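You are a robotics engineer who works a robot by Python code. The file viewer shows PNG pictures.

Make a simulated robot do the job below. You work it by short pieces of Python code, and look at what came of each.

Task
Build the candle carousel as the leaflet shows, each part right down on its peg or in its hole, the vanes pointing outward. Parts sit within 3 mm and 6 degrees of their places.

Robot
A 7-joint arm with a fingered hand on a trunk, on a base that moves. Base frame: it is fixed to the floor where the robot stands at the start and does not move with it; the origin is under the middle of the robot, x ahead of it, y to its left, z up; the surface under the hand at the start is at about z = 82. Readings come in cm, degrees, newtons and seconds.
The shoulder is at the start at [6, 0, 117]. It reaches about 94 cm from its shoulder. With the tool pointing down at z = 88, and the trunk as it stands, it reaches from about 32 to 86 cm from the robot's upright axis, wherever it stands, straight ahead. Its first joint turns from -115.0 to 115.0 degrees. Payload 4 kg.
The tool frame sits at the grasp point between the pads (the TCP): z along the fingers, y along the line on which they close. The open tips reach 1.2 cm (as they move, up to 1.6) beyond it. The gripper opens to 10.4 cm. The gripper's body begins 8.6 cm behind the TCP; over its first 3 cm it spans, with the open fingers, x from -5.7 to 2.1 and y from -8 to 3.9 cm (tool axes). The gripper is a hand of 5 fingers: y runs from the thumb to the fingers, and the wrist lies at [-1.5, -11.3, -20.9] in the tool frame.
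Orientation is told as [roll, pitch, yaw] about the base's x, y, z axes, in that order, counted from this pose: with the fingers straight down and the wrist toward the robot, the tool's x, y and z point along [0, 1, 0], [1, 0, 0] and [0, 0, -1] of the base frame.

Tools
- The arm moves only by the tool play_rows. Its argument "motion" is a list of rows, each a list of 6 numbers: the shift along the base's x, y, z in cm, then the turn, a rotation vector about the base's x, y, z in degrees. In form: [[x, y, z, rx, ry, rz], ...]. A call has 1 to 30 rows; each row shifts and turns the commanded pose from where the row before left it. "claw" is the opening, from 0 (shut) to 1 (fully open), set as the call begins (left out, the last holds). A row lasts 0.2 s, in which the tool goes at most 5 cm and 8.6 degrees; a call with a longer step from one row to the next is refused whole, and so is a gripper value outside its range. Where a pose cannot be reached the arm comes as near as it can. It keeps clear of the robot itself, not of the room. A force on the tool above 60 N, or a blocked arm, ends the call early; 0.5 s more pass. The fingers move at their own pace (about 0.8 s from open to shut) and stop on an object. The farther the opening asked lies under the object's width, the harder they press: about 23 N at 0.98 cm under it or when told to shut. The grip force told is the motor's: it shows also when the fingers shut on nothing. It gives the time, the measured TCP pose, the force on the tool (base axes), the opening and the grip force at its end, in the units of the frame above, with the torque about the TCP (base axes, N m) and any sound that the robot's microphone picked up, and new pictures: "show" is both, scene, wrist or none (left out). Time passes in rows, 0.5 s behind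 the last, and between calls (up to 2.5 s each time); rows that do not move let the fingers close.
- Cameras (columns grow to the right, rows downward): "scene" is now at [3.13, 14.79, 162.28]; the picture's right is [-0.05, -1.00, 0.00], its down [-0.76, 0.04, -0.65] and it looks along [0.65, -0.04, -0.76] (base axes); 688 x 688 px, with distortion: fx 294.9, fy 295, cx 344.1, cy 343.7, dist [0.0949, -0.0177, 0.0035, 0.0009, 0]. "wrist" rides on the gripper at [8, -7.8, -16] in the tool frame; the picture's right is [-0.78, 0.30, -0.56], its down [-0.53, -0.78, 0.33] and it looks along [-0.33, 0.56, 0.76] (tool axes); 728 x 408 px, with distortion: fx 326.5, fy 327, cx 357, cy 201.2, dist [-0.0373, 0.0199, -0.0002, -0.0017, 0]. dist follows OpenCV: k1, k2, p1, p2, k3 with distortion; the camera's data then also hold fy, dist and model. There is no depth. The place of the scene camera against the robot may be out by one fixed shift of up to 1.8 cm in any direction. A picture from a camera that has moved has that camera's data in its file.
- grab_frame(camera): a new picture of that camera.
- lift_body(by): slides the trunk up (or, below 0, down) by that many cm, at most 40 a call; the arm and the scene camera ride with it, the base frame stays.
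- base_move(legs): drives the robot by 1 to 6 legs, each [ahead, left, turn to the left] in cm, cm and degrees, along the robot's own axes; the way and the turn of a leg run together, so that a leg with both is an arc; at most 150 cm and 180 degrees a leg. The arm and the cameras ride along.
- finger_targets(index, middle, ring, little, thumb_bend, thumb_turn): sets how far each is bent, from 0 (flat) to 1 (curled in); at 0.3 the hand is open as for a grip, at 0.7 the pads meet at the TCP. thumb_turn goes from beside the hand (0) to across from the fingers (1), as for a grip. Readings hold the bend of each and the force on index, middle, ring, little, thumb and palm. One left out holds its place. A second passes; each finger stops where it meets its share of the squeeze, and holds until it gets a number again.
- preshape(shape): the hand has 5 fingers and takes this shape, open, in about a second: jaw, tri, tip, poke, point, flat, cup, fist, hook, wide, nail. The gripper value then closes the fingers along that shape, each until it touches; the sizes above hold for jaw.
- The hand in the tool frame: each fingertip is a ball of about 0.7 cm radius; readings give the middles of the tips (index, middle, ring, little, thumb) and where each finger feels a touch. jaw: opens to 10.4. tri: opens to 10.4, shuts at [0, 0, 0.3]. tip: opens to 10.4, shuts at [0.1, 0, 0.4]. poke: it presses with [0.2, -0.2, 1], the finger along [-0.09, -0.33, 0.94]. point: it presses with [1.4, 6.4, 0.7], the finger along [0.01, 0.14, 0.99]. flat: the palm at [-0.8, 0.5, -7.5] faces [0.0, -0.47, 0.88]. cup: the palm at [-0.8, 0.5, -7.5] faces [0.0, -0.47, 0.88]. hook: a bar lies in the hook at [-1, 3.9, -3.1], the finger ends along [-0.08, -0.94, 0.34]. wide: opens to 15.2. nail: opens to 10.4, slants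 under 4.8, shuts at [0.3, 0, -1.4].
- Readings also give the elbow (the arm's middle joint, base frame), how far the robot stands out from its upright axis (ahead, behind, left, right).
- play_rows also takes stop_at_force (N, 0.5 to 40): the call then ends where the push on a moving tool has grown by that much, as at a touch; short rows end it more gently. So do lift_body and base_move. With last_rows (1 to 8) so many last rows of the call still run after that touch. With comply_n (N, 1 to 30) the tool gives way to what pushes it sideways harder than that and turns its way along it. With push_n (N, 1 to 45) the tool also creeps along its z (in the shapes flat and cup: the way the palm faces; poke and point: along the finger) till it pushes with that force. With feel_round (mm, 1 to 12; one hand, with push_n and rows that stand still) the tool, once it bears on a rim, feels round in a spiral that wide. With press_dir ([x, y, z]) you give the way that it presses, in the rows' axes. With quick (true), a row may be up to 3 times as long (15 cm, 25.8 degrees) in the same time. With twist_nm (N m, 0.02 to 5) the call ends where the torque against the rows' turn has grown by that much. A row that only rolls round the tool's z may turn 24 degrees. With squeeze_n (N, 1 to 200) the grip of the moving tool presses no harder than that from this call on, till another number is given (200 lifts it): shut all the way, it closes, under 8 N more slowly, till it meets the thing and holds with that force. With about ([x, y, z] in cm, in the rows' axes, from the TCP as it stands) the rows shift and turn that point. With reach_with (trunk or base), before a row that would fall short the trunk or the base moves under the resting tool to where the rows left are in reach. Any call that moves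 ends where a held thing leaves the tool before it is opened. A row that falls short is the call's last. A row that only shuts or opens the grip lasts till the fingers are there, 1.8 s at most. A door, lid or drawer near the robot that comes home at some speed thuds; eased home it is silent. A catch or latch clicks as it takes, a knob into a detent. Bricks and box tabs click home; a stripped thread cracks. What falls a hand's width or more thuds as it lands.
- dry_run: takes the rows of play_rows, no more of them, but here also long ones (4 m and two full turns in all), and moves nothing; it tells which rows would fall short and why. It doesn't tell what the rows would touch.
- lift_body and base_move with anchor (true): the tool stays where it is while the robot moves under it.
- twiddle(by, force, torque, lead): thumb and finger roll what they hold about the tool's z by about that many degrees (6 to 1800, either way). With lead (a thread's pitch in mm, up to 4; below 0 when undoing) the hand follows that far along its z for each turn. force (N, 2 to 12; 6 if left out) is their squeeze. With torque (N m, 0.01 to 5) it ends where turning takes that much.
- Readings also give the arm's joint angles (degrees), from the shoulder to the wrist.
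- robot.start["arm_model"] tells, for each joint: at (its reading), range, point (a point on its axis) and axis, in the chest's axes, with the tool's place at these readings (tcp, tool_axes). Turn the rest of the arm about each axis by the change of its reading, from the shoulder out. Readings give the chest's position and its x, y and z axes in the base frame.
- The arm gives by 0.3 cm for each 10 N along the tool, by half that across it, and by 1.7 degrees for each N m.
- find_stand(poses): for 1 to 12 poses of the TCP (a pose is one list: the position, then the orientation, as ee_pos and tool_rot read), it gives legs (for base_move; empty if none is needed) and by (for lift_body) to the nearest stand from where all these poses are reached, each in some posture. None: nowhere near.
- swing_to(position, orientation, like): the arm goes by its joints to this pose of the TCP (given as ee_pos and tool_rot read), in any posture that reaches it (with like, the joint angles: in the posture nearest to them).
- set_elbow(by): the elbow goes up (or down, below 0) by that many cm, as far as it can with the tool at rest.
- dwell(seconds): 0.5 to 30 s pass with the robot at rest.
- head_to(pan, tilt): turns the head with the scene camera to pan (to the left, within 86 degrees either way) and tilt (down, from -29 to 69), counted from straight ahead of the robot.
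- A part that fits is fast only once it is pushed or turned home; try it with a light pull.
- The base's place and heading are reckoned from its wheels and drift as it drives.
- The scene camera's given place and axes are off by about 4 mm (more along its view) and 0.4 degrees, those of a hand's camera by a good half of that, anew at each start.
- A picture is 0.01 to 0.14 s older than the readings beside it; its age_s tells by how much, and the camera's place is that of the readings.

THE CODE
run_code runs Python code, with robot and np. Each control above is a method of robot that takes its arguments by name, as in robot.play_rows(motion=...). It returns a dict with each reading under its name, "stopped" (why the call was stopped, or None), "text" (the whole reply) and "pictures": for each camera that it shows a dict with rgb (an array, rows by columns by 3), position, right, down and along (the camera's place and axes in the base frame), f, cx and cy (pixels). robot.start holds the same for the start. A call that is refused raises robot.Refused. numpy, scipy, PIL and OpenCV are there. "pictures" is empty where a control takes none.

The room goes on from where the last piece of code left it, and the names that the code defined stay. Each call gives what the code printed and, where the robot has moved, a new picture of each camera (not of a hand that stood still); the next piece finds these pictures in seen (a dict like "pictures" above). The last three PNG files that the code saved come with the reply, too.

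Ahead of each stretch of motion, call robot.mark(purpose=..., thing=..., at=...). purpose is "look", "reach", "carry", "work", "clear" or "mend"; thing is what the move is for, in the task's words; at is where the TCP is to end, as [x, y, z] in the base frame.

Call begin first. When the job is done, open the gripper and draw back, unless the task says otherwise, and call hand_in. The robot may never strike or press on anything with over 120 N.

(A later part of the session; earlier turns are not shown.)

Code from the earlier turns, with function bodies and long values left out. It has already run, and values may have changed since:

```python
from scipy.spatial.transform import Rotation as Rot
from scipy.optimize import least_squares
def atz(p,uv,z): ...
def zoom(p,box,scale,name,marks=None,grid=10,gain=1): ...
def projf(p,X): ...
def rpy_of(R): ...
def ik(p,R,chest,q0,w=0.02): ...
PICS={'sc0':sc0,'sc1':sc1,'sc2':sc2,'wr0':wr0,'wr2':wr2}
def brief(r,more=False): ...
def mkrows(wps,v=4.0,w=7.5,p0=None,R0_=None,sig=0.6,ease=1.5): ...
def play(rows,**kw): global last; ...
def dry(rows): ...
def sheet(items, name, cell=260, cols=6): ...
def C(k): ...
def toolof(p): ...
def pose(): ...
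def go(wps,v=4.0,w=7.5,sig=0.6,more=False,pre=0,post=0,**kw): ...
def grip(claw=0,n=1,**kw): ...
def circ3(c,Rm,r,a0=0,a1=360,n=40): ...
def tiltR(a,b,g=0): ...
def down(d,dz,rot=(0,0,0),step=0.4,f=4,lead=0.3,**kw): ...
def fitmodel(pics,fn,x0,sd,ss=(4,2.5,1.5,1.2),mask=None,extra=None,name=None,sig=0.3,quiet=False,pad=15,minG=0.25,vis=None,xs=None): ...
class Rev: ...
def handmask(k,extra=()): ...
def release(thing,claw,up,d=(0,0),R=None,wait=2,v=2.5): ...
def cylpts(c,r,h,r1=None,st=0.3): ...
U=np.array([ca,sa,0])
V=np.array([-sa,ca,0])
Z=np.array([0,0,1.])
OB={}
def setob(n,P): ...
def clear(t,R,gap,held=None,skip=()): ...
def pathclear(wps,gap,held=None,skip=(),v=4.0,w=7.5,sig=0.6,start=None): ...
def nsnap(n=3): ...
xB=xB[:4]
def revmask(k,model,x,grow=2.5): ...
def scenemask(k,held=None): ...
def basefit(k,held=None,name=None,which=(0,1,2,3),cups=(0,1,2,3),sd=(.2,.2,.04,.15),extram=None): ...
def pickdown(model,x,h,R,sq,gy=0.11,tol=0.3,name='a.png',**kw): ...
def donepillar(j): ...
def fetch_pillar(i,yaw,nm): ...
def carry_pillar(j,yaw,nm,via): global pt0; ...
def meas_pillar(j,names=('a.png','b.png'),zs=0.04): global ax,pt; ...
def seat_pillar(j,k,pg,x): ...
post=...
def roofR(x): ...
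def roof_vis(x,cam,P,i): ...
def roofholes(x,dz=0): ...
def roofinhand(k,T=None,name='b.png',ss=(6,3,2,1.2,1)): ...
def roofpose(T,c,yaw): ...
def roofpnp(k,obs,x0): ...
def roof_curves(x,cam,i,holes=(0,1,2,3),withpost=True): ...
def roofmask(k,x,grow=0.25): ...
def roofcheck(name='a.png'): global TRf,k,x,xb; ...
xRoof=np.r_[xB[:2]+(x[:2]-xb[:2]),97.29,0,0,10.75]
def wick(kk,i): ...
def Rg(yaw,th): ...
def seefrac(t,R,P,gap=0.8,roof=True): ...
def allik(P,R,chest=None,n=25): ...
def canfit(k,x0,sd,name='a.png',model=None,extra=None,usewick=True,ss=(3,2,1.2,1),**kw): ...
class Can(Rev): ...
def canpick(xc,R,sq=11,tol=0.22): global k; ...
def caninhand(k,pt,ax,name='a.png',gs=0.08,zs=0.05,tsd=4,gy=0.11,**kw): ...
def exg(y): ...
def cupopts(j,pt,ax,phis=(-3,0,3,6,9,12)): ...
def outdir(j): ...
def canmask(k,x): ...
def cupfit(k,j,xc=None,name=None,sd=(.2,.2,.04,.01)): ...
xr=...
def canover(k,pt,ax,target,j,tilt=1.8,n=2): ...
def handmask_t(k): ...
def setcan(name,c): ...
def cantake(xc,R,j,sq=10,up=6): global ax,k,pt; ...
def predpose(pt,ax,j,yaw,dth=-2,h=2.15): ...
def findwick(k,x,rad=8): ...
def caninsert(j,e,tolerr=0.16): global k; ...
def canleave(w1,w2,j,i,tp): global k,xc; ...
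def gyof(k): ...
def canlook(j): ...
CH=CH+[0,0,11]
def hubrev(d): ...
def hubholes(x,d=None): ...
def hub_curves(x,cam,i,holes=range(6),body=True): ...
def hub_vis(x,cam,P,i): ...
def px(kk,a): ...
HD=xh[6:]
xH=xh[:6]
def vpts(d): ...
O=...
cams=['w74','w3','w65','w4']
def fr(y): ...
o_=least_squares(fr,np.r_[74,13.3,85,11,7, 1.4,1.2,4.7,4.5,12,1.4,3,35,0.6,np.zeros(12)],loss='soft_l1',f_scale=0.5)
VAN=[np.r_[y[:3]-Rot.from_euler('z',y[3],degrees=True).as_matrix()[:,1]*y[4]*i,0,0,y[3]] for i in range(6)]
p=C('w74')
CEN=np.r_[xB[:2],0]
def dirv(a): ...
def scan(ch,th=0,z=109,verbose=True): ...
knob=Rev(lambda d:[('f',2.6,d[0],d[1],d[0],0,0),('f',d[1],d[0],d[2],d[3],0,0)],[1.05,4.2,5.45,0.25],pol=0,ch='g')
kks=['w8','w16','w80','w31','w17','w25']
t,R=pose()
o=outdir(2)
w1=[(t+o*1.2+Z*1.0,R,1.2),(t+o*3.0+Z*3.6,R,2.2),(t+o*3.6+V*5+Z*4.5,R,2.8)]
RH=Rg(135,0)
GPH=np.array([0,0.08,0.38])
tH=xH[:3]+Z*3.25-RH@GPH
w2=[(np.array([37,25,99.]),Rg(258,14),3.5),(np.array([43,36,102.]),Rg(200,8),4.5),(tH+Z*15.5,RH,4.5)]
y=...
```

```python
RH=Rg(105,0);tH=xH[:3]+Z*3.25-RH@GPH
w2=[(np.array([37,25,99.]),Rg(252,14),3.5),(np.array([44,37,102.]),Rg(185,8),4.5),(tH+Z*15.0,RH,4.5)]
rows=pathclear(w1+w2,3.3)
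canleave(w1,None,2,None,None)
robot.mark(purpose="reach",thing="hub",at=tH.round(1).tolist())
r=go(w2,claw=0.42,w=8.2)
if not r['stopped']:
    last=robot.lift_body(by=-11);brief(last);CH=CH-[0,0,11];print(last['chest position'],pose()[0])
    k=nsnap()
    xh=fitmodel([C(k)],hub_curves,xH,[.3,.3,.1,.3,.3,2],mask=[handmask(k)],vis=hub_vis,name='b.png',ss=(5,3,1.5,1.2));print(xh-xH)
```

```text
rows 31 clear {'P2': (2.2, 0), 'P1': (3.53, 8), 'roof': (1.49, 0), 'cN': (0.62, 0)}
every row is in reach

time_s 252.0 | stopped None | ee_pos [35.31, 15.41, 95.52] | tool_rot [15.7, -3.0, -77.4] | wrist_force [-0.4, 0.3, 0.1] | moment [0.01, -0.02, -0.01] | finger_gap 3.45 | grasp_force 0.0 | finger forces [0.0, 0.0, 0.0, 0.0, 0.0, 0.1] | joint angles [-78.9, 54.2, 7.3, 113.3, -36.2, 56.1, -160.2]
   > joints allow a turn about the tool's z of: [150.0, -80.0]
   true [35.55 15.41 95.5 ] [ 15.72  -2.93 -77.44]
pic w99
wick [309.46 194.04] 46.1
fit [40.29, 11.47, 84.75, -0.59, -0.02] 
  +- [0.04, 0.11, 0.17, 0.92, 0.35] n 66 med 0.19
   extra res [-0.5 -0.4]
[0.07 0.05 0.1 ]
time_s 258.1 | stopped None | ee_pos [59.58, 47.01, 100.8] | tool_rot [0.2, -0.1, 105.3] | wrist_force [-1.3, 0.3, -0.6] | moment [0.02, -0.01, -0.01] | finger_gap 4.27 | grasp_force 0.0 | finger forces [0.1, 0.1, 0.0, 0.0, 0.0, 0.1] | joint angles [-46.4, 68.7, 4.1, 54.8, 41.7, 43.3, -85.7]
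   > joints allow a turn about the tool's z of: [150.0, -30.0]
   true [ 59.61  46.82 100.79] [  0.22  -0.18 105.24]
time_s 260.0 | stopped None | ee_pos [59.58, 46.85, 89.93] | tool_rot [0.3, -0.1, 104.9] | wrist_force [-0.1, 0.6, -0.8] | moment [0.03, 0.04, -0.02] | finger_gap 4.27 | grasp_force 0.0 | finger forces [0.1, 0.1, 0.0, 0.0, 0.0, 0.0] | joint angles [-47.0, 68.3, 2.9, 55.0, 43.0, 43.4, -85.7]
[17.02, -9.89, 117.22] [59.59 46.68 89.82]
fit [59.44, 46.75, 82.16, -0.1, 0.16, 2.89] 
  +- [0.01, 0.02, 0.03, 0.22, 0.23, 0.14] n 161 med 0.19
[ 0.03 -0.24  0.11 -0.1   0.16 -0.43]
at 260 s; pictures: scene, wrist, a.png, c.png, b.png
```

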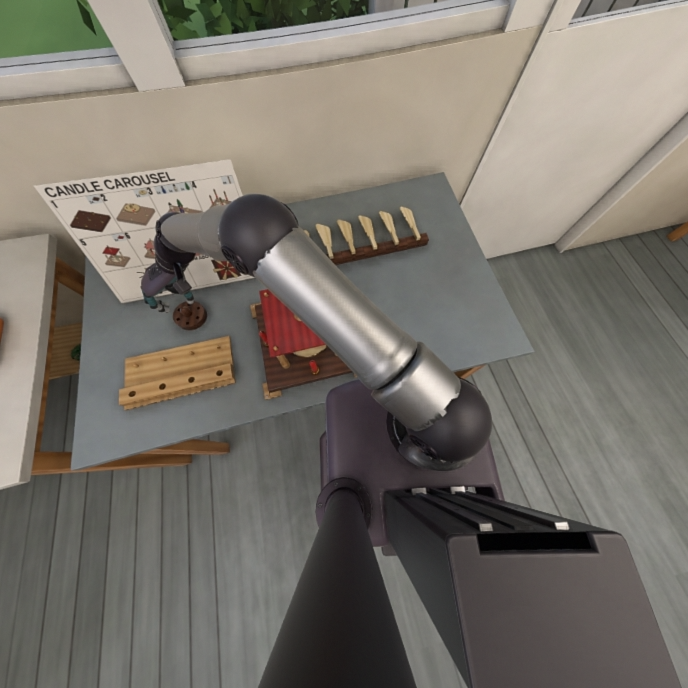

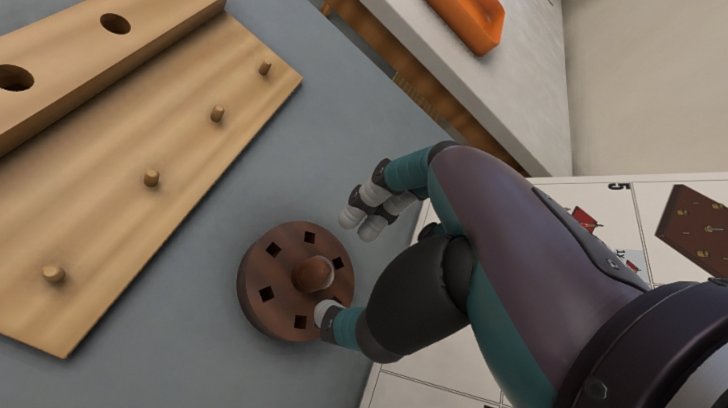

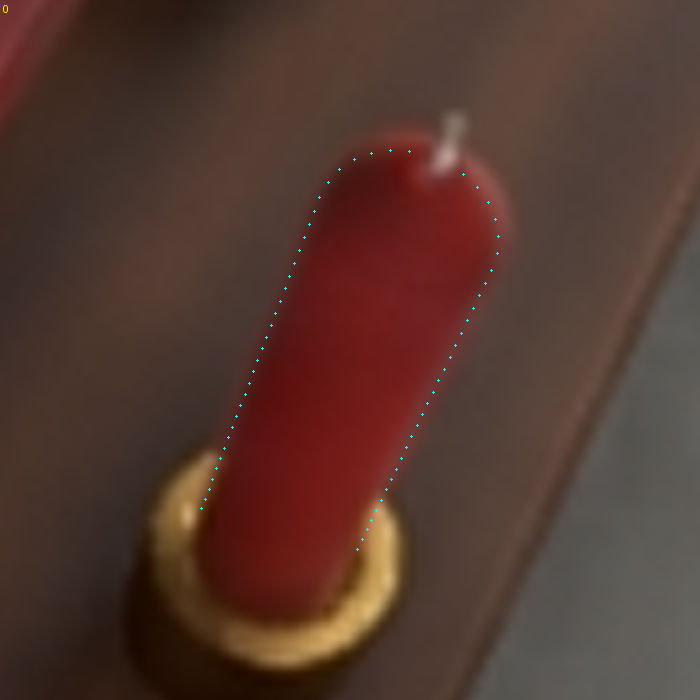

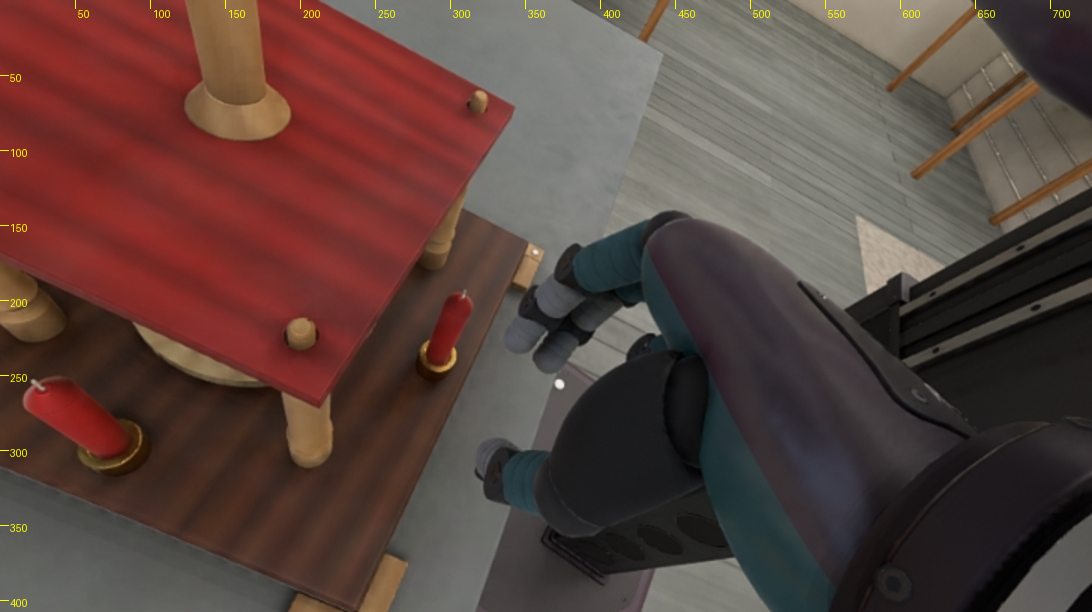

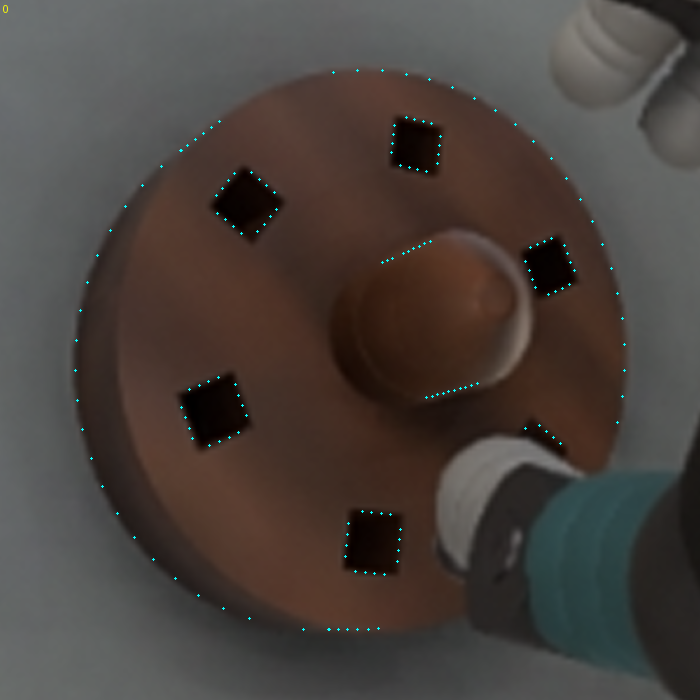

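```python
def pose6(t,R,T):
    Rm=R@T[1];a=Rm[:,2];x=np.r_[t+R@T[0],-np.degrees(np.arcsin(a[1])),np.degrees(np.arcsin(a[0])),0]
    Q=tiltR(x[3],x[4]).T@Rm;x[5]=np.degrees(np.arctan2(Q[1,0],Q[0,0]));return x
def intool(k,x):
    t,R=toolof(PICS[k]);return (R.T@(x[:3]-t),R.T@tiltR(x[3],x[4],x[5]))
tg=np.r_[xh[:2],82.12+3.25]-RH@GPH;t,_=pose()
go([(np.r_[tg[:2],(t[2]+tg[2])/2],RH,2.0),(tg,RH,1.3)],sig=0.5)
k=nsnap();xh=fitmodel([C(k)],hub_curves,xh,[.3,.3,.15,.3,.3,1],mask=[handmask(k)],vis=hub_vis,name='a.png',ss=(4,2.5,1.5,1.2))
t,R=toolof(PICS[k]);d=xh[:3]+Z*3.25-R@GPH-t;print('off',d,R.T@d)
if np.linalg.norm(d[:2])<0.25 and abs(d[2])<0.3:
    TH0=intool(k,xh);grip(0,squeeze_n=12)
    k=nsnap();xh=fitmodel([C(k)],hub_curves,xh,[.3,.3,.15,1,1,4],mask=[handmask(k)],vis=hub_vis,name='b.png',ss=(4,2.5,1.5,1.2));THb=intool(k,xh);print(THb[0])
```

```text
time_s 261.3 | stopped None | ee_pos [59.26, 46.98, 85.65] | tool_rot [0.0, 0.1, 105.3] | wrist_force [-0.1, -0.3, -0.5] | moment [-0.01, 0.0, -0.01] | finger_gap 4.27 | grasp_force 0.0 | finger forces [0.0, 0.1, 0.1, 0.0, 0.0, 0.1] | joint angles [-46.6, 73.0, 4.4, 53.4, 43.0, 40.7, -88.3]
   > joints allow a turn about the tool's z of: [140.0, -30.0]
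   true [59.42 46.9  85.58] [ -0.23   0.13 105.41]
fit [59.52, 46.89, 82.12, -0.26, 0.35, 3.0] 
  +- [0.01, 0.02, 0.04, 0.24, 0.23, 0.2] n 102 med 0.21
off [ 0.11 -0.09  0.17] [-0.09 -0.11 -0.16]
time_s 263.0 | stopped None | ee_pos [59.24, 47.0, 85.64] | tool_rot [-0.1, 0.1, 105.4] | wrist_force [-1.1, -0.2, 1.2] | moment [0.04, 0.01, 0.04] | finger_gap 1.59 | grasp_force 5.1 | finger forces [0.8, 0.0, 0.0, 0.0, 0.6, 0.0] | joint angles [-46.6, 73.0, 4.4, 53.4, 43.0, 40.7, -88.3]
tips [[0.74, 1.18, 0.38], [-0.82, 1.53, 0.36], [-2.39, -0.72, -5.66], [-3.58, -0.86, -6.25], [0.04, -1.95, 0.3]]
   > mean force: [-0.01, 0.18, 0.19]
   > touch: [[0.44, 0.72, 0.45], -, -, -, [0.07, -1.35, 0.32]]
   > joints allow a turn about the tool's z of: [140.0, -30.0]
   true [59.41 46.92 85.58] [ -0.23   0.13 105.41]
fit [59.53, 46.75, 82.07, -0.35, 0.44, 2.82] 
  +- [0.01, 0.02, 0.04, 0.36, 0.39, 0.19] n 93 med 0.21
[-0.06 -0.19  3.5 ]
at 263 s; pictures: scene, wrist, a.png, b.png
```

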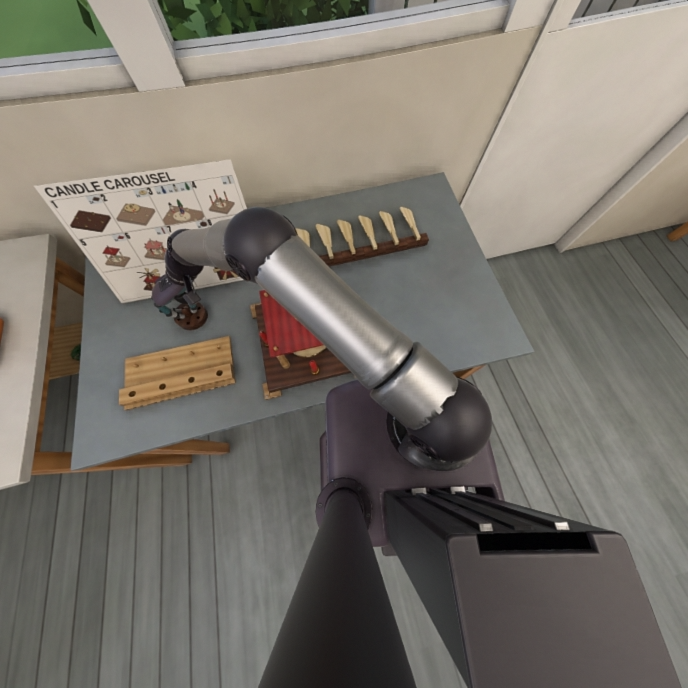

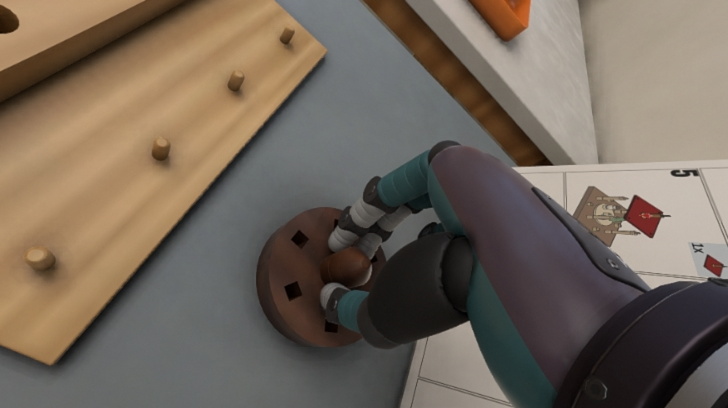

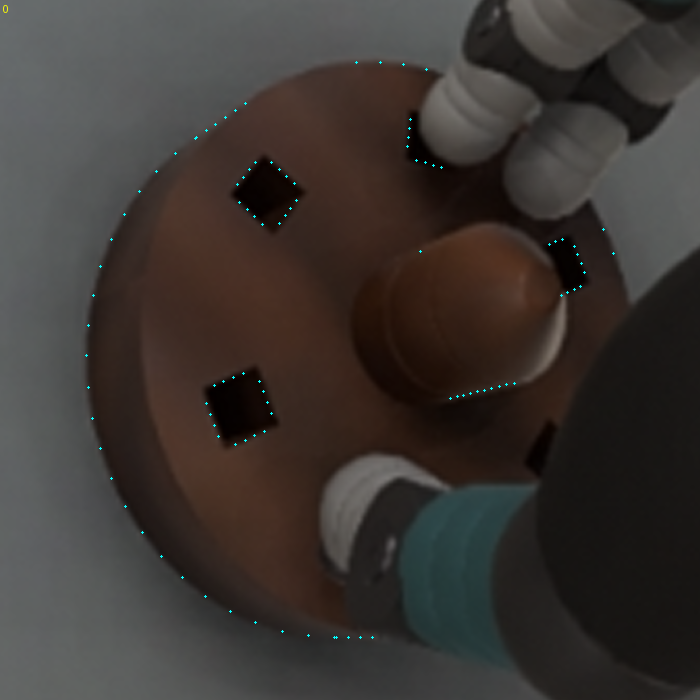

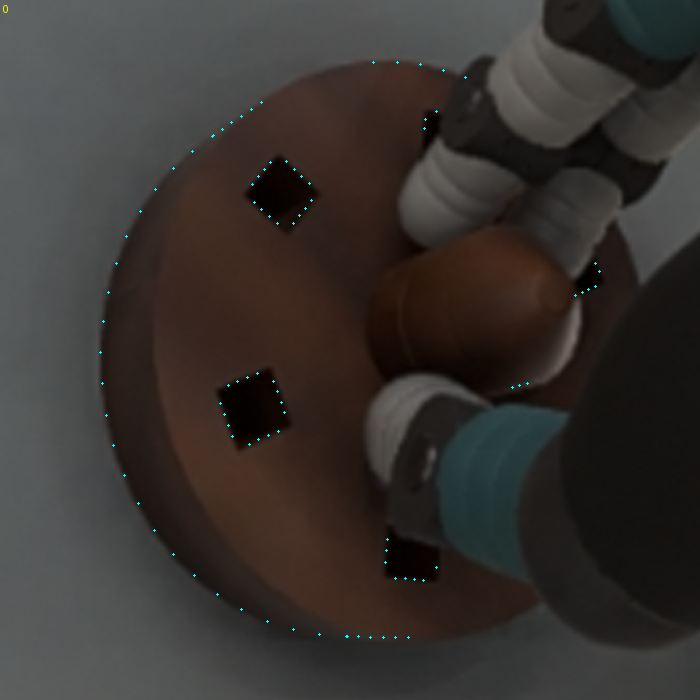

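```python
r=play([[0]*6]*3);brief(r,True)
if last['finger forces'][4]>5:
    t,R=pose();robot.mark(purpose="carry",thing="hub",at=[50.85,13.45,107.7])
    go([(t+Z*1.5,R,1.2),(t+Z*6,R,3)],sig=0.4,more=True)
    k=nsnap();t,R=toolof(PICS[k])
    xh=fitmodel([C(k)],hub_curves,pose6(t,R,THb),[.4,.4,.15,3,3,5],mask=[handmask(k)],vis=hub_vis,name='b.png',ss=(6,4,2.5,1.5,1.2));THb=intool(k,xh);print(THb[0])
```

```text
time_s 264.1 | stopped None | ee_pos [59.25, 46.99, 85.62] | tool_rot [-0.1, 0.1, 105.4] | wrist_force [-0.1, 0.4, 0.2] | moment [-0.01, -0.03, 0.02] | finger_gap 1.38 | grasp_force 8.2 | finger forces [4.3, 4.5, 0.1, 0.0, 7.6, 0.0] | joint angles [-46.6, 73.0, 4.5, 53.4, 43.0, 40.7, -88.3]
tips [[0.74, 1.18, 0.38], [-0.9, 1.42, 0.3], [-2.44, -0.63, -6.39], [-3.56, -0.64, -6.87], [0.03, -1.74, 0.29]]
   > mean force: [-0.01, 0.11, 0.15]
   > touch: [[0.62, 0.74, 0.32], [-0.6, 0.91, 0.34], -, -, [0.01, -1.15, 0.29]]
   > joints allow a turn about the tool's z of: [140.0, -30.0]
time_s 265.6 | stopped None | ee_pos [59.39, 46.93, 91.69] | tool_rot [-0.1, 0.1, 105.4] | wrist_force [-0.2, -0.7, -0.3] | moment [0.0, -0.01, -0.01] | finger_gap 1.31 | grasp_force 11.9 | finger forces [5.0, 5.6, 0.1, 0.0, 11.0, 0.1] | joint angles [-46.8, 66.2, 3.6, 55.9, 41.0, 44.0, -84.3]
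tips [[0.86, 1.09, 0.49], [-0.9, 1.42, 0.3], [-2.41, -0.46, -6.53], [-3.71, -0.62, -7.11], [0.03, -1.74, 0.29]]
   > touch: [[0.59, 0.7, 0.38], [-0.69, 0.79, 0.26], -, -, [0.02, -1.16, 0.3]]
   > joints allow a turn about the tool's z of: [150.0, -40.0]
   true [59.54 46.84 91.56] [ -0.19   0.16 105.28]
fit [59.6, 46.77, 88.08, -0.4, 0.9, 2.85] 
  +- [0.01, 0.02, 0.04, 0.37, 0.39, 0.2] n 87 med 0.18
[-0.03 -0.08  3.47]
at 266 s; pictures: scene, wrist, b.png
```

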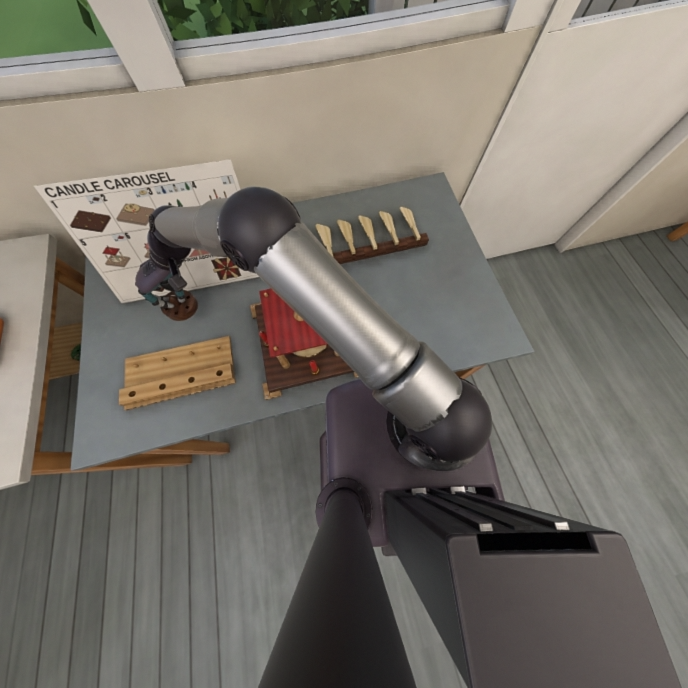

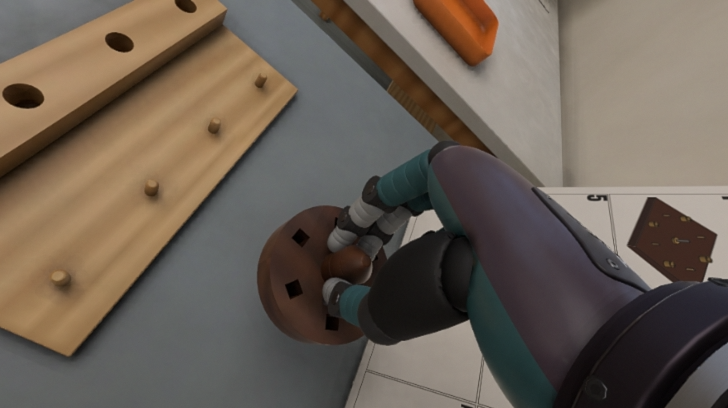

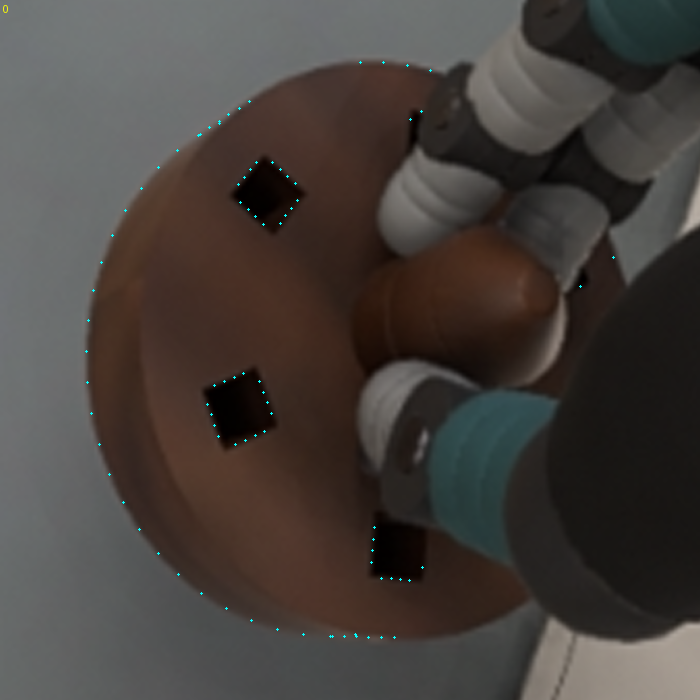

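```python
t,R=pose()
def vanepath(i,yw,th=0,zt=107.35):
    tp=VAN[i][:3]+U*2.7+Z*1.05;Rp=Rg(101,th);tt=CEN+dirv(yw-90)*5.15+Z*zt;d=yw-101
    return [(tp+Z*5,Rp),((tp*0.6+tt*0.4)*[1,1,0]+Z*110,Rg(101+d*0.4,th)),((tp*0.25+tt*0.75)*[1,1,0]+Z*115,Rg(101+d*0.75,th)),(tt+Z*5,Rg(yw,th)),(tt,Rg(yw,th))]
for yw in (101,161,221,41,-19,-79,131,191,71,11,-49,-109):
    rows=mkrows([(np.array([64,25,112.]),Rg(101,0))]+vanepath(2,yw),p0=t,R0_=R)
    print(yw,len(rows),dry(rows)['text'].split('fingertips')[0].strip())
rows=mkrows([(np.array([64,25,112.]),Rg(101,0)),(VAN[5][:3]+U*2.7+Z*8,Rg(101,0)),(VAN[5][:3]+U*2.7+Z*1,Rg(101,0))],p0=t,R0_=R);print(dry(rows)['text'][:200])
```

```text
101 31 every row is in reach
161 32 every row is in reach
221 37 every row is in reach
41 31 every row is in reach
-19 37 every row is in reach
-79 45 every row is in reach
131 32 every row is in reach
191 34 every row is in reach
71 31 every row is in reach
11 34 every row is in reach
-49 41 every row is in reach
-109 49 every row is in reach
every row is in reach
fingertips at the last pose, as now bent (base frame): [[82.8, -20.2, 85.6], [84.6, -19.7, 85.6], [86.5, -21.1, 92.4], [87.7, -21.0, 93.0], [84.3, -22.8, 85.6]]
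at 266 s; pictures: scene, wrist
```

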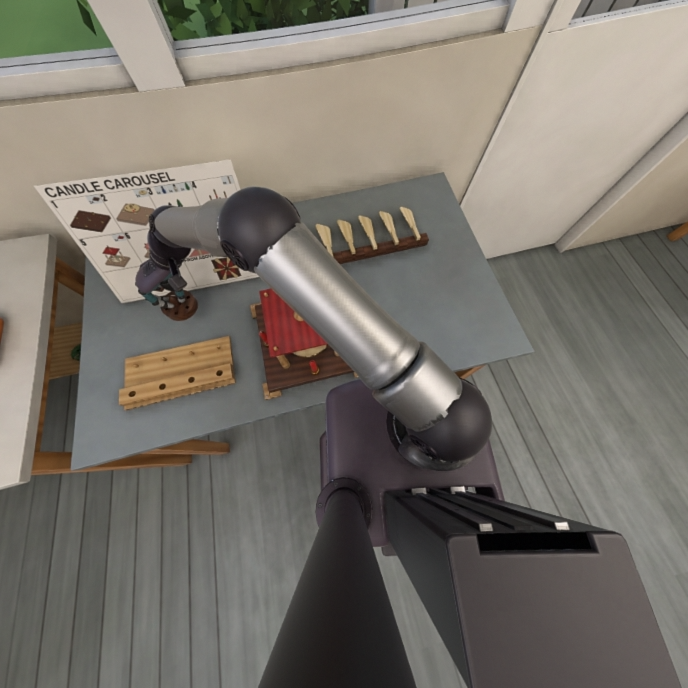

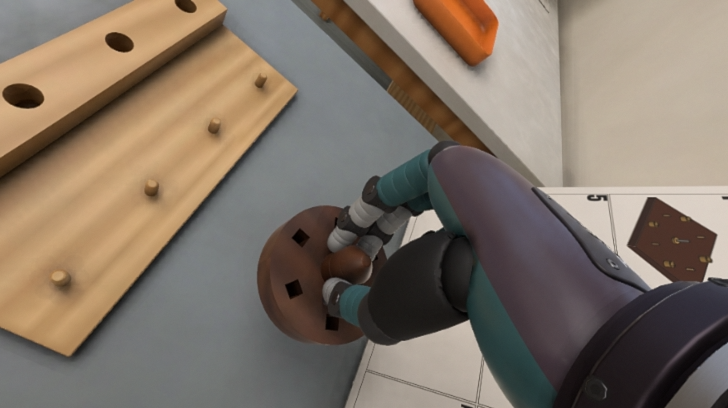

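```python
def hubpose(T,c,yaw):
    R=Rot.from_euler('z',yaw,degrees=True).as_matrix()@T[1].T;return np.array(c)-R@T[0],R
PIN=np.array([50.86,13.44,107.17])
tg,RHp=hubpose(THb,PIN+Z*0.65,11);print(tg,rpy_of(RHp))
t,R=pose()
wps=[(np.array([57,37,106.]),R,4.5),(np.array([53,22,114.]),RHp,4.2),(tg+Z*2.3,RHp,3.0),(tg,RHp,1.2)]
hs=np.array([np.r_[THb[0]+THb[1]@[3.1*np.cos(a),3.1*np.sin(a),1.05],1.3] for a in np.linspace(0,2*np.pi,12,endpoint=False)]+[np.r_[THb[0]+THb[1]@[0,0,1.3],1.3]])
OB.pop('hub',None)
rows=pathclear(wps,1.3,held=hs)
r=go(wps,more=True)
def hubmask(k,x):
    m=hubrev(HD[:6]);return revmask(k,m,x[:5])
def roofreg(k,extra=None,name=None,withpost=False):
    m=handmask(k) if extra is None else handmask(k)|extra
    def fn(y,cam,i):
        out=roof_curves(y,cam,i,holes=(),withpost=withpost)
        return out
    return fitmodel([C(k)],fn,xRoof,[.3,.3,.15,.3,.3,.4],mask=[m],vis=roof_vis,name=name,ss=(5,3,1.5,1))
k=nsnap();t,R=toolof(PICS[k])
zoom(PICS[k],(0,0,728,408),2,'c.png',grid=50)
```

```text
[ 50.74  13.47 111.29] [ -1.17   0.01 113.42]
rows 16 clear {'post': (0.62, 15)}
every row is in reach

time_s 269.1 | stopped None | ee_pos [50.58, 13.55, 111.57] | tool_rot [-1.1, -0.3, 113.1] | wrist_force [-0.1, -0.4, -1.7] | moment [0.0, 0.0, 0.02] | finger_gap 1.31 | grasp_force 11.8 | finger forces [5.2, 6.0, 0.0, 0.1, 10.8, 0.0] | joint angles [-21.4, 10.6, 0.9, 112.5, 42.2, 63.7, -112.7]
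tips [[0.86, 1.09, 0.49], [-0.9, 1.42, 0.3], [-2.41, -0.46, -6.53], [-3.71, -0.62, -7.11], [0.03, -1.74, 0.29]]
   > touch: [[0.53, 0.68, 0.36], [-0.62, 0.75, 0.3], -, -, [-0.03, -1.04, 0.27]]
   > joints allow a turn about the tool's z of: [60.0, -150.0]
   true [ 50.59  13.57 111.5 ] [ -0.95  -0.3  113.04]
at 269 s; pictures: scene, wrist, c.png
```

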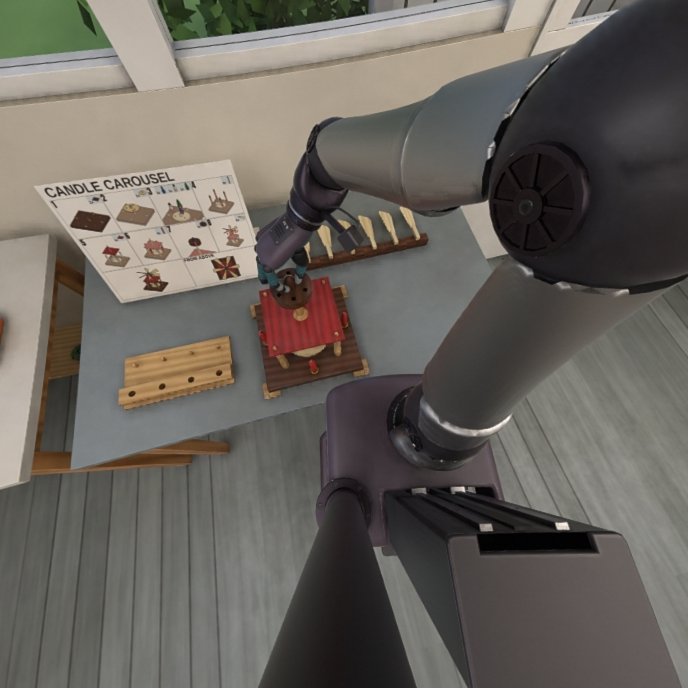

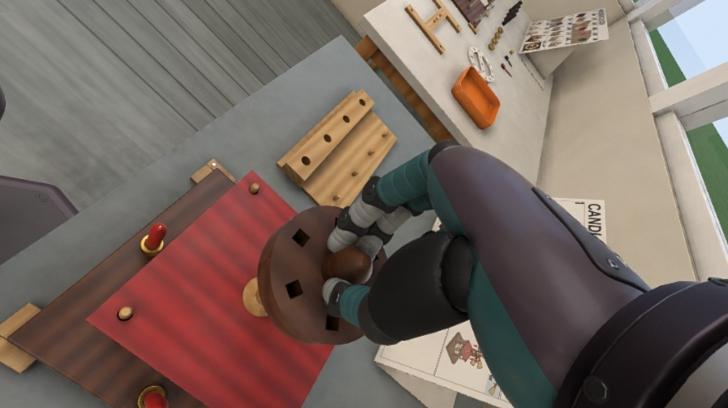

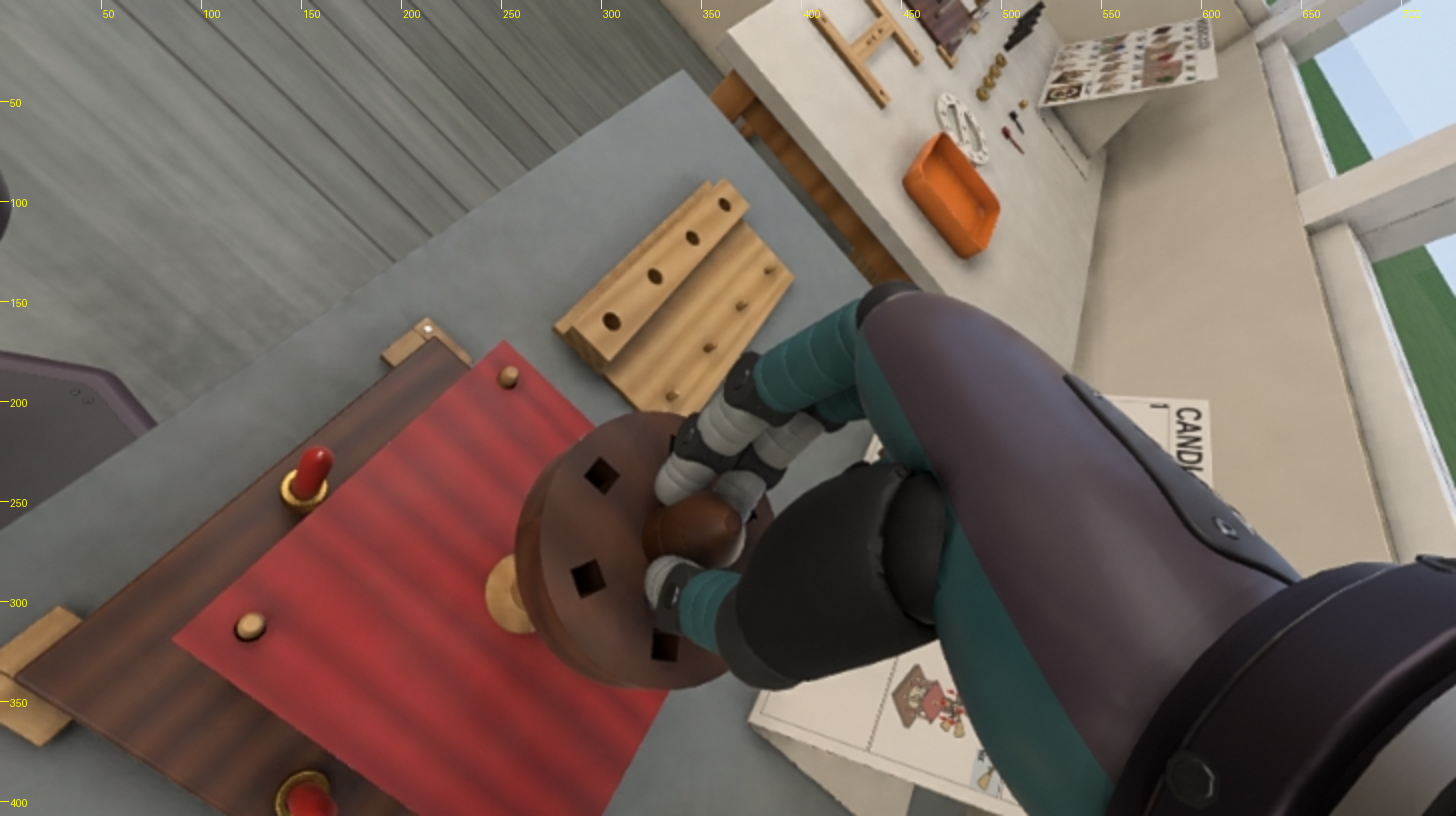

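```python
def hubfit(k,x0,sd=(.4,.4,.1,2,2,4),name=None,extra=None,holes=range(6),ss=(4,2.5,1.5,1.2)):
    m=handmask(k) if extra is None else handmask(k)|extra
    return fitmodel([C(k)],lambda y,c,i:hub_curves(y,c,i,holes,body=2),x0,sd,mask=[m],vis=hub_vis,name=name,ss=ss)
def hublook():
    global k,xh,xr,THb
    k=nsnap(4);t,R=toolof(PICS[k])
    xh=hubfit(k,pose6(t,R,THb),name='a.png');THb=intool(k,xh);print('in tool',THb[0])
    xr=roofreg(k,hubmask(k,xh),name='b.png',withpost=True)
    pin=xr[:3]+tiltR(xr[3],xr[4])[:,2]*9.87;e=pin-xh[:3];print('pin',pin,'ERR',e,'hub tilt',xh[3:5]-xr[3:5],'yaw',xh[5]);return e
e=hublook()
```

```text
fit [50.72, 13.56, 108.02, 0.45, 0.12, 10.69] 
  +- [0.01, 0.02, 0.05, 0.4, 0.42, 0.2] n 84 med 0.19
in tool [-0.06 -0.07  3.48]
fit [50.82, 13.45, 97.43, -0.12, 0.11, 10.86] 
  +- [0.01, 0.01, 0.03, 0.25, 0.2, 0.08] n 85 med 0.10
pin [ 50.84  13.47 107.3 ] ERR [ 0.12 -0.1  -0.72] hub tilt [0.57 0.01] yaw 10.690695733443096
at 269 s; pictures: a.png, b.png
```

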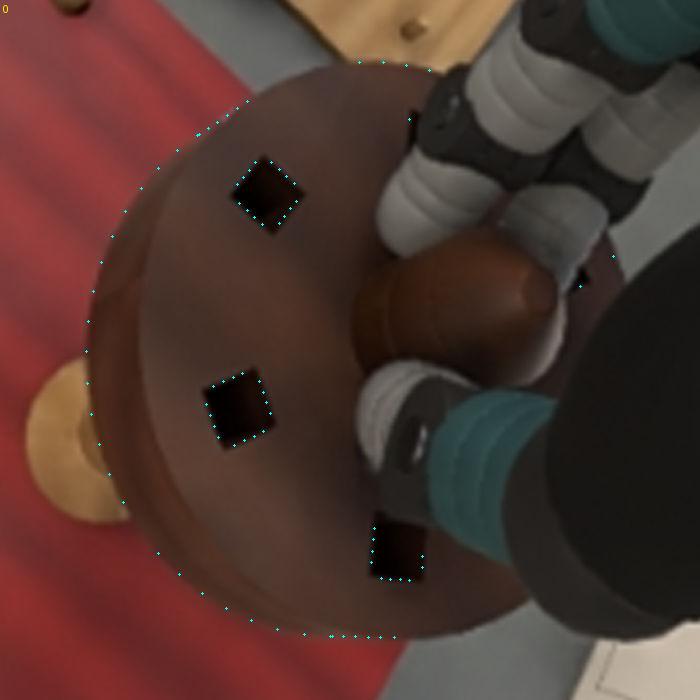

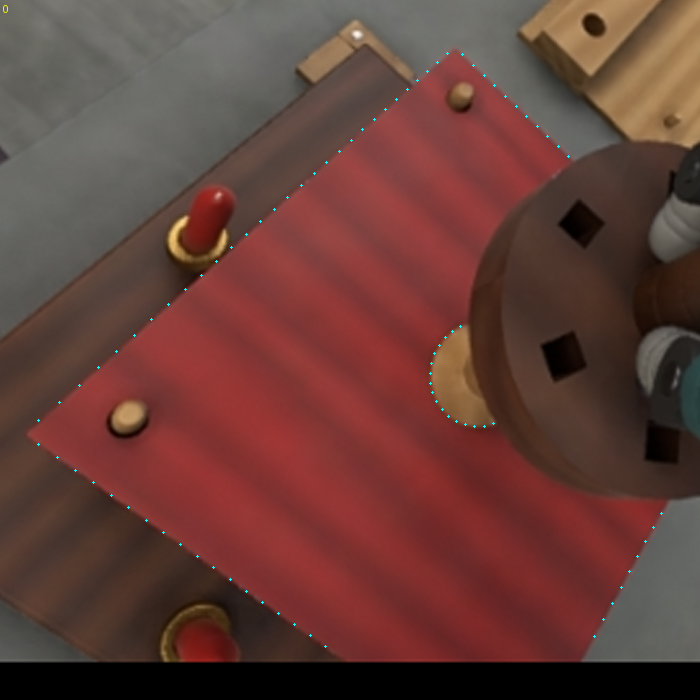

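```python
t0,_=pose()
r=down((e[0]+0.0,e[1]+0.02),3.69+0.45,rot=(-0.4,0,0.3),step=0.3,lead=0.15,f=4)
t,_=pose();print('left',3.69-(t0[2]-t[2]))
e=hublook();print('hub bottom over roof',xh[2]-xr[2])
```

```text
time_s 272.6 | stopped stopped in row 15: the force on the tool changed by as much as was asked; the commanded pose now lies on the row's line, as far along as the tool got | ee_pos [50.7, 13.6, 108.15] | tool_rot [-0.6, 0.2, 113.6] | wrist_force [0.0, -1.3, 0.5] | moment [-0.05, 0.0, 0.03] | finger_gap 1.3 | grasp_force 12.0 | finger forces [6.0, 6.0, 0.0, 0.0, 11.5, 0.1] | joint angles [-23.8, 14.8, -1.6, 114.2, 44.2, 60.0, -117.5]
tips [[0.86, 1.09, 0.49], [-0.86, 1.18, 0.3], [-2.41, -0.46, -6.53], [-3.71, -0.62, -7.11], [0.03, -1.74, 0.29]]
   > touch: [[0.56, 0.64, 0.44], [-0.71, 0.81, 0.22], -, -, [0.05, -1.25, 0.29]]
   > joints allow a turn about the tool's z of: [60.0, -150.0]
   > stopped in row 15: the force on the tool changed by as much as was asked; the commanded pose now lies on the row's line, as far along as the tool got
   true [ 50.71  13.5  107.99] [ -0.73   0.36 113.59] moved [ 0.12 -0.07 -3.5 ]
left 0.18810432002232114
fit [50.81, 13.43, 104.5, -0.66, 0.71, 11.19] 
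  +- [0.01, 0.02, 0.04, 0.41, 0.37, 0.2] n 87 med 0.19
in tool [-0.02 -0.08  3.49]
fit [50.82, 13.45, 97.38, -0.02, -0.08, 10.76] 
  +- [0.01, 0.01, 0.03, 0.26, 0.19, 0.08] n 70 med 0.09
pin [ 50.8   13.45 107.25] ERR [-0.    0.02  2.75] hub tilt [-0.65  0.78] yaw 11.193268845522507
hub bottom over roof 7.11621140559599
at 273 s; pictures: scene, wrist, a.png, b.png
```

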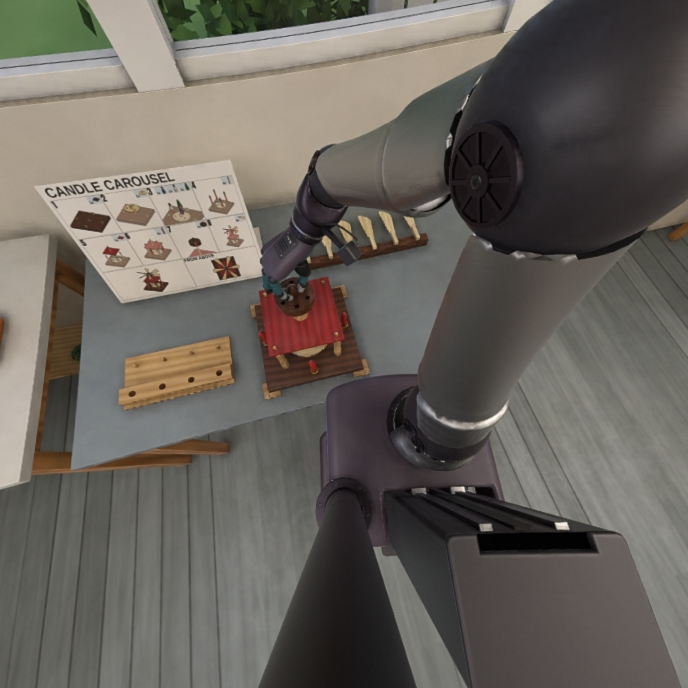

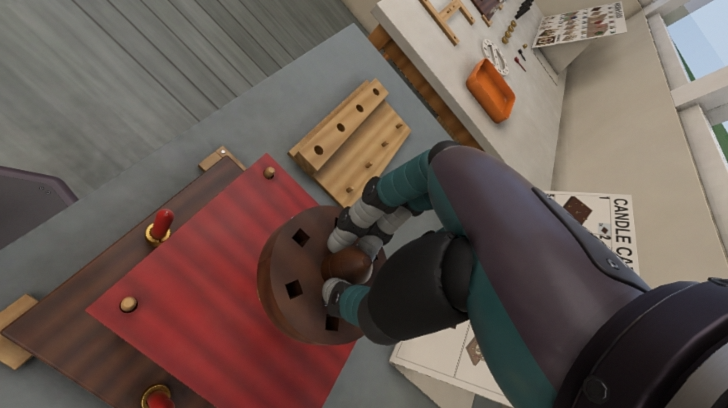

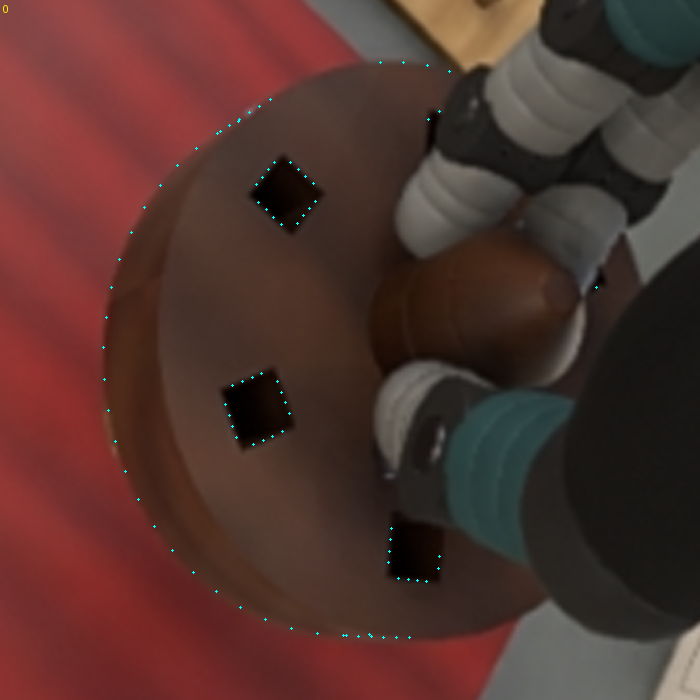

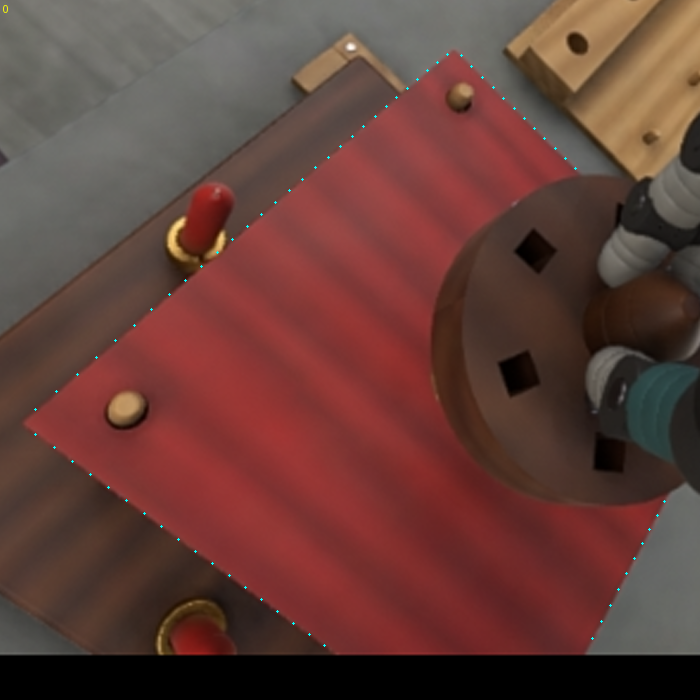

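```python
print(post.d)
r=release("hub",0.40,4.8)
k=nsnap(4);kHub=k
xh=hubfit(k,xh,sd=(.2,.2,.2,1,1,5),name='a.png',ss=(6,4,2.5,1.5,1.2))
xr=roofreg(k,hubmask(k,xh),name=None,withpost=True);print('hub over roof',xh[:3]-xr[:3],'tilt',xh[3:5]-xr[3:5],'yaw',xh[5])
```

```text
[1.78 0.8  1.   6.9  1.   0.4  9.87]
time_s 275.4 | stopped None | ee_pos [50.67, 13.48, 112.87] | tool_rot [-0.7, 0.2, 113.6] | wrist_force [0.1, 0.1, -0.7] | moment [-0.03, 0.0, -0.01] | finger_gap 4.01 | grasp_force 0.1 | finger forces [0.1, 0.1, 0.0, 0.0, 0.0, 0.0] | joint angles [-23.8, 9.8, -1.6, 111.0, 41.2, 66.0, -111.1]
   > joints allow a turn about the tool's z of: [60.0, -140.0]
fit [50.92, 13.28, 104.62, -0.51, 0.74, 11.04] 
  +- [0.01, 0.02, 0.04, 0.3, 0.32, 0.19] n 150 med 0.20
fit [50.92, 13.33, 97.39, -0.05, -0.05, 10.85] 
  +- [0.01, 0.01, 0.03, 0.23, 0.19, 0.08] n 82 med 0.09
hub over roof [ 0.   -0.05  7.23] tilt [-0.46  0.79] yaw 11.039904585080434
at 275 s; pictures: scene, wrist, a.png
```

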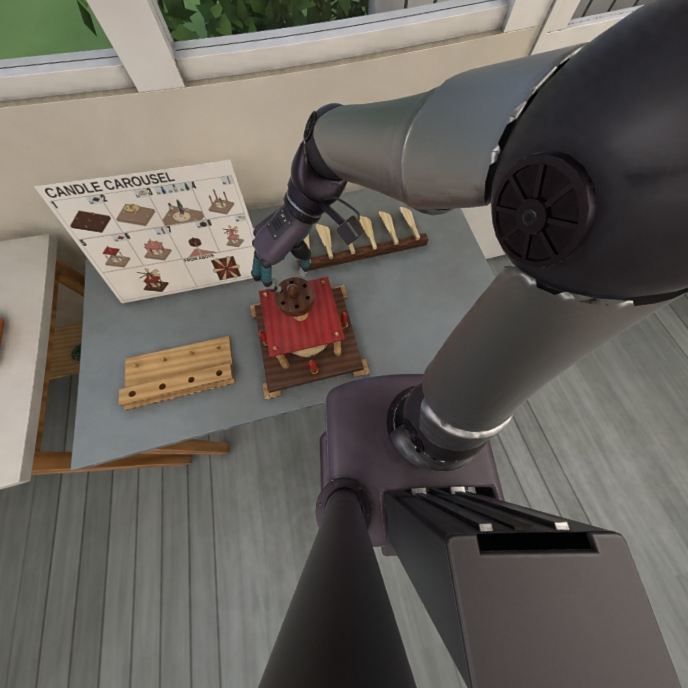

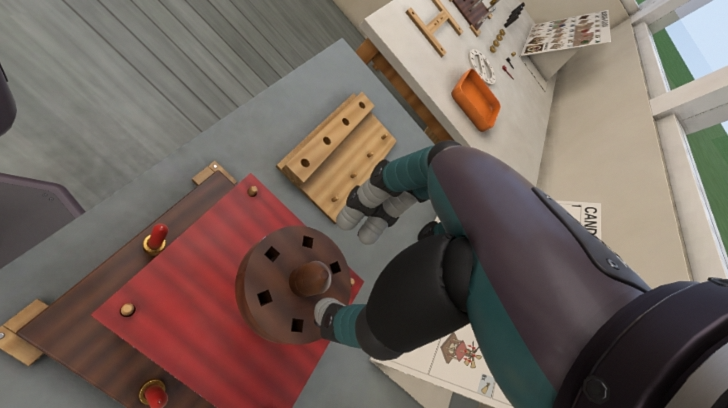

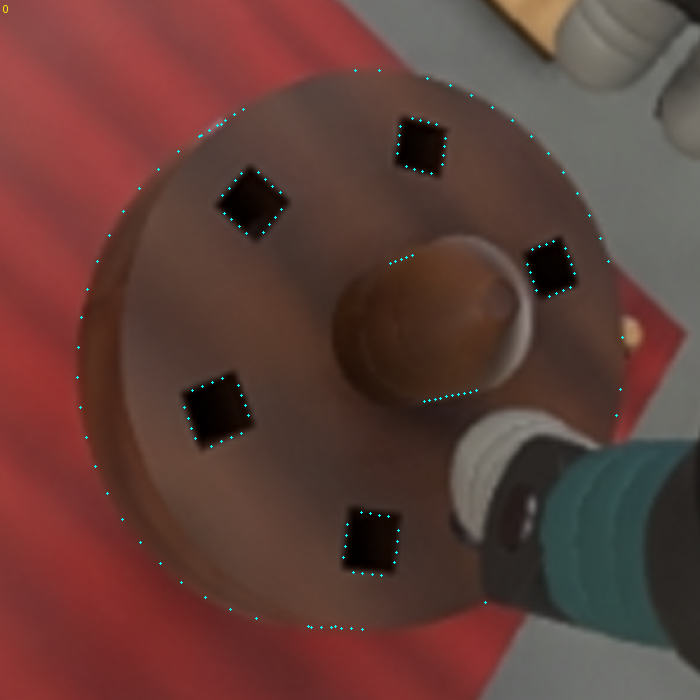

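```python
W=[]
for kk in (kHub,'w102'):
    xx=xh if kk==kHub else hubfit(kk,np.r_[59.53,46.75,82.07,0,0,2.9],sd=(.2,.2,.1,.5,.5,2))
    p=C(kk);v=p['position']-xx[:3];az=np.degrees(np.arctan2(v[1],v[0]));ax_=tiltR(xx[3],xx[4])
    mk=np.concatenate([projf(p,circ3(xx[:3]+ax_[:,2]*z,ax_,1.05,az-60,az+60,5)[0]) for z in (2.17,2.7,4.24)])
    q=dict(p);q['rgb']=np.clip(255*(p['rgb']/110.)**0.9,0,255).astype(np.uint8)
    u=projf(p,xx[:3]+Z*3.3)[0];W+=[(q,u,30,None,kk),(q,u,30,mk,kk)]
sheet(W,'a.png',cell=600,cols=2)
```

```text
fit [59.52, 46.72, 82.13, -0.35, 0.37, 2.74] 
  +- [0.01, 0.02, 0.04, 0.31, 0.31, 0.18] n 88 med 0.18
at 275 s; pictures: a.png
```

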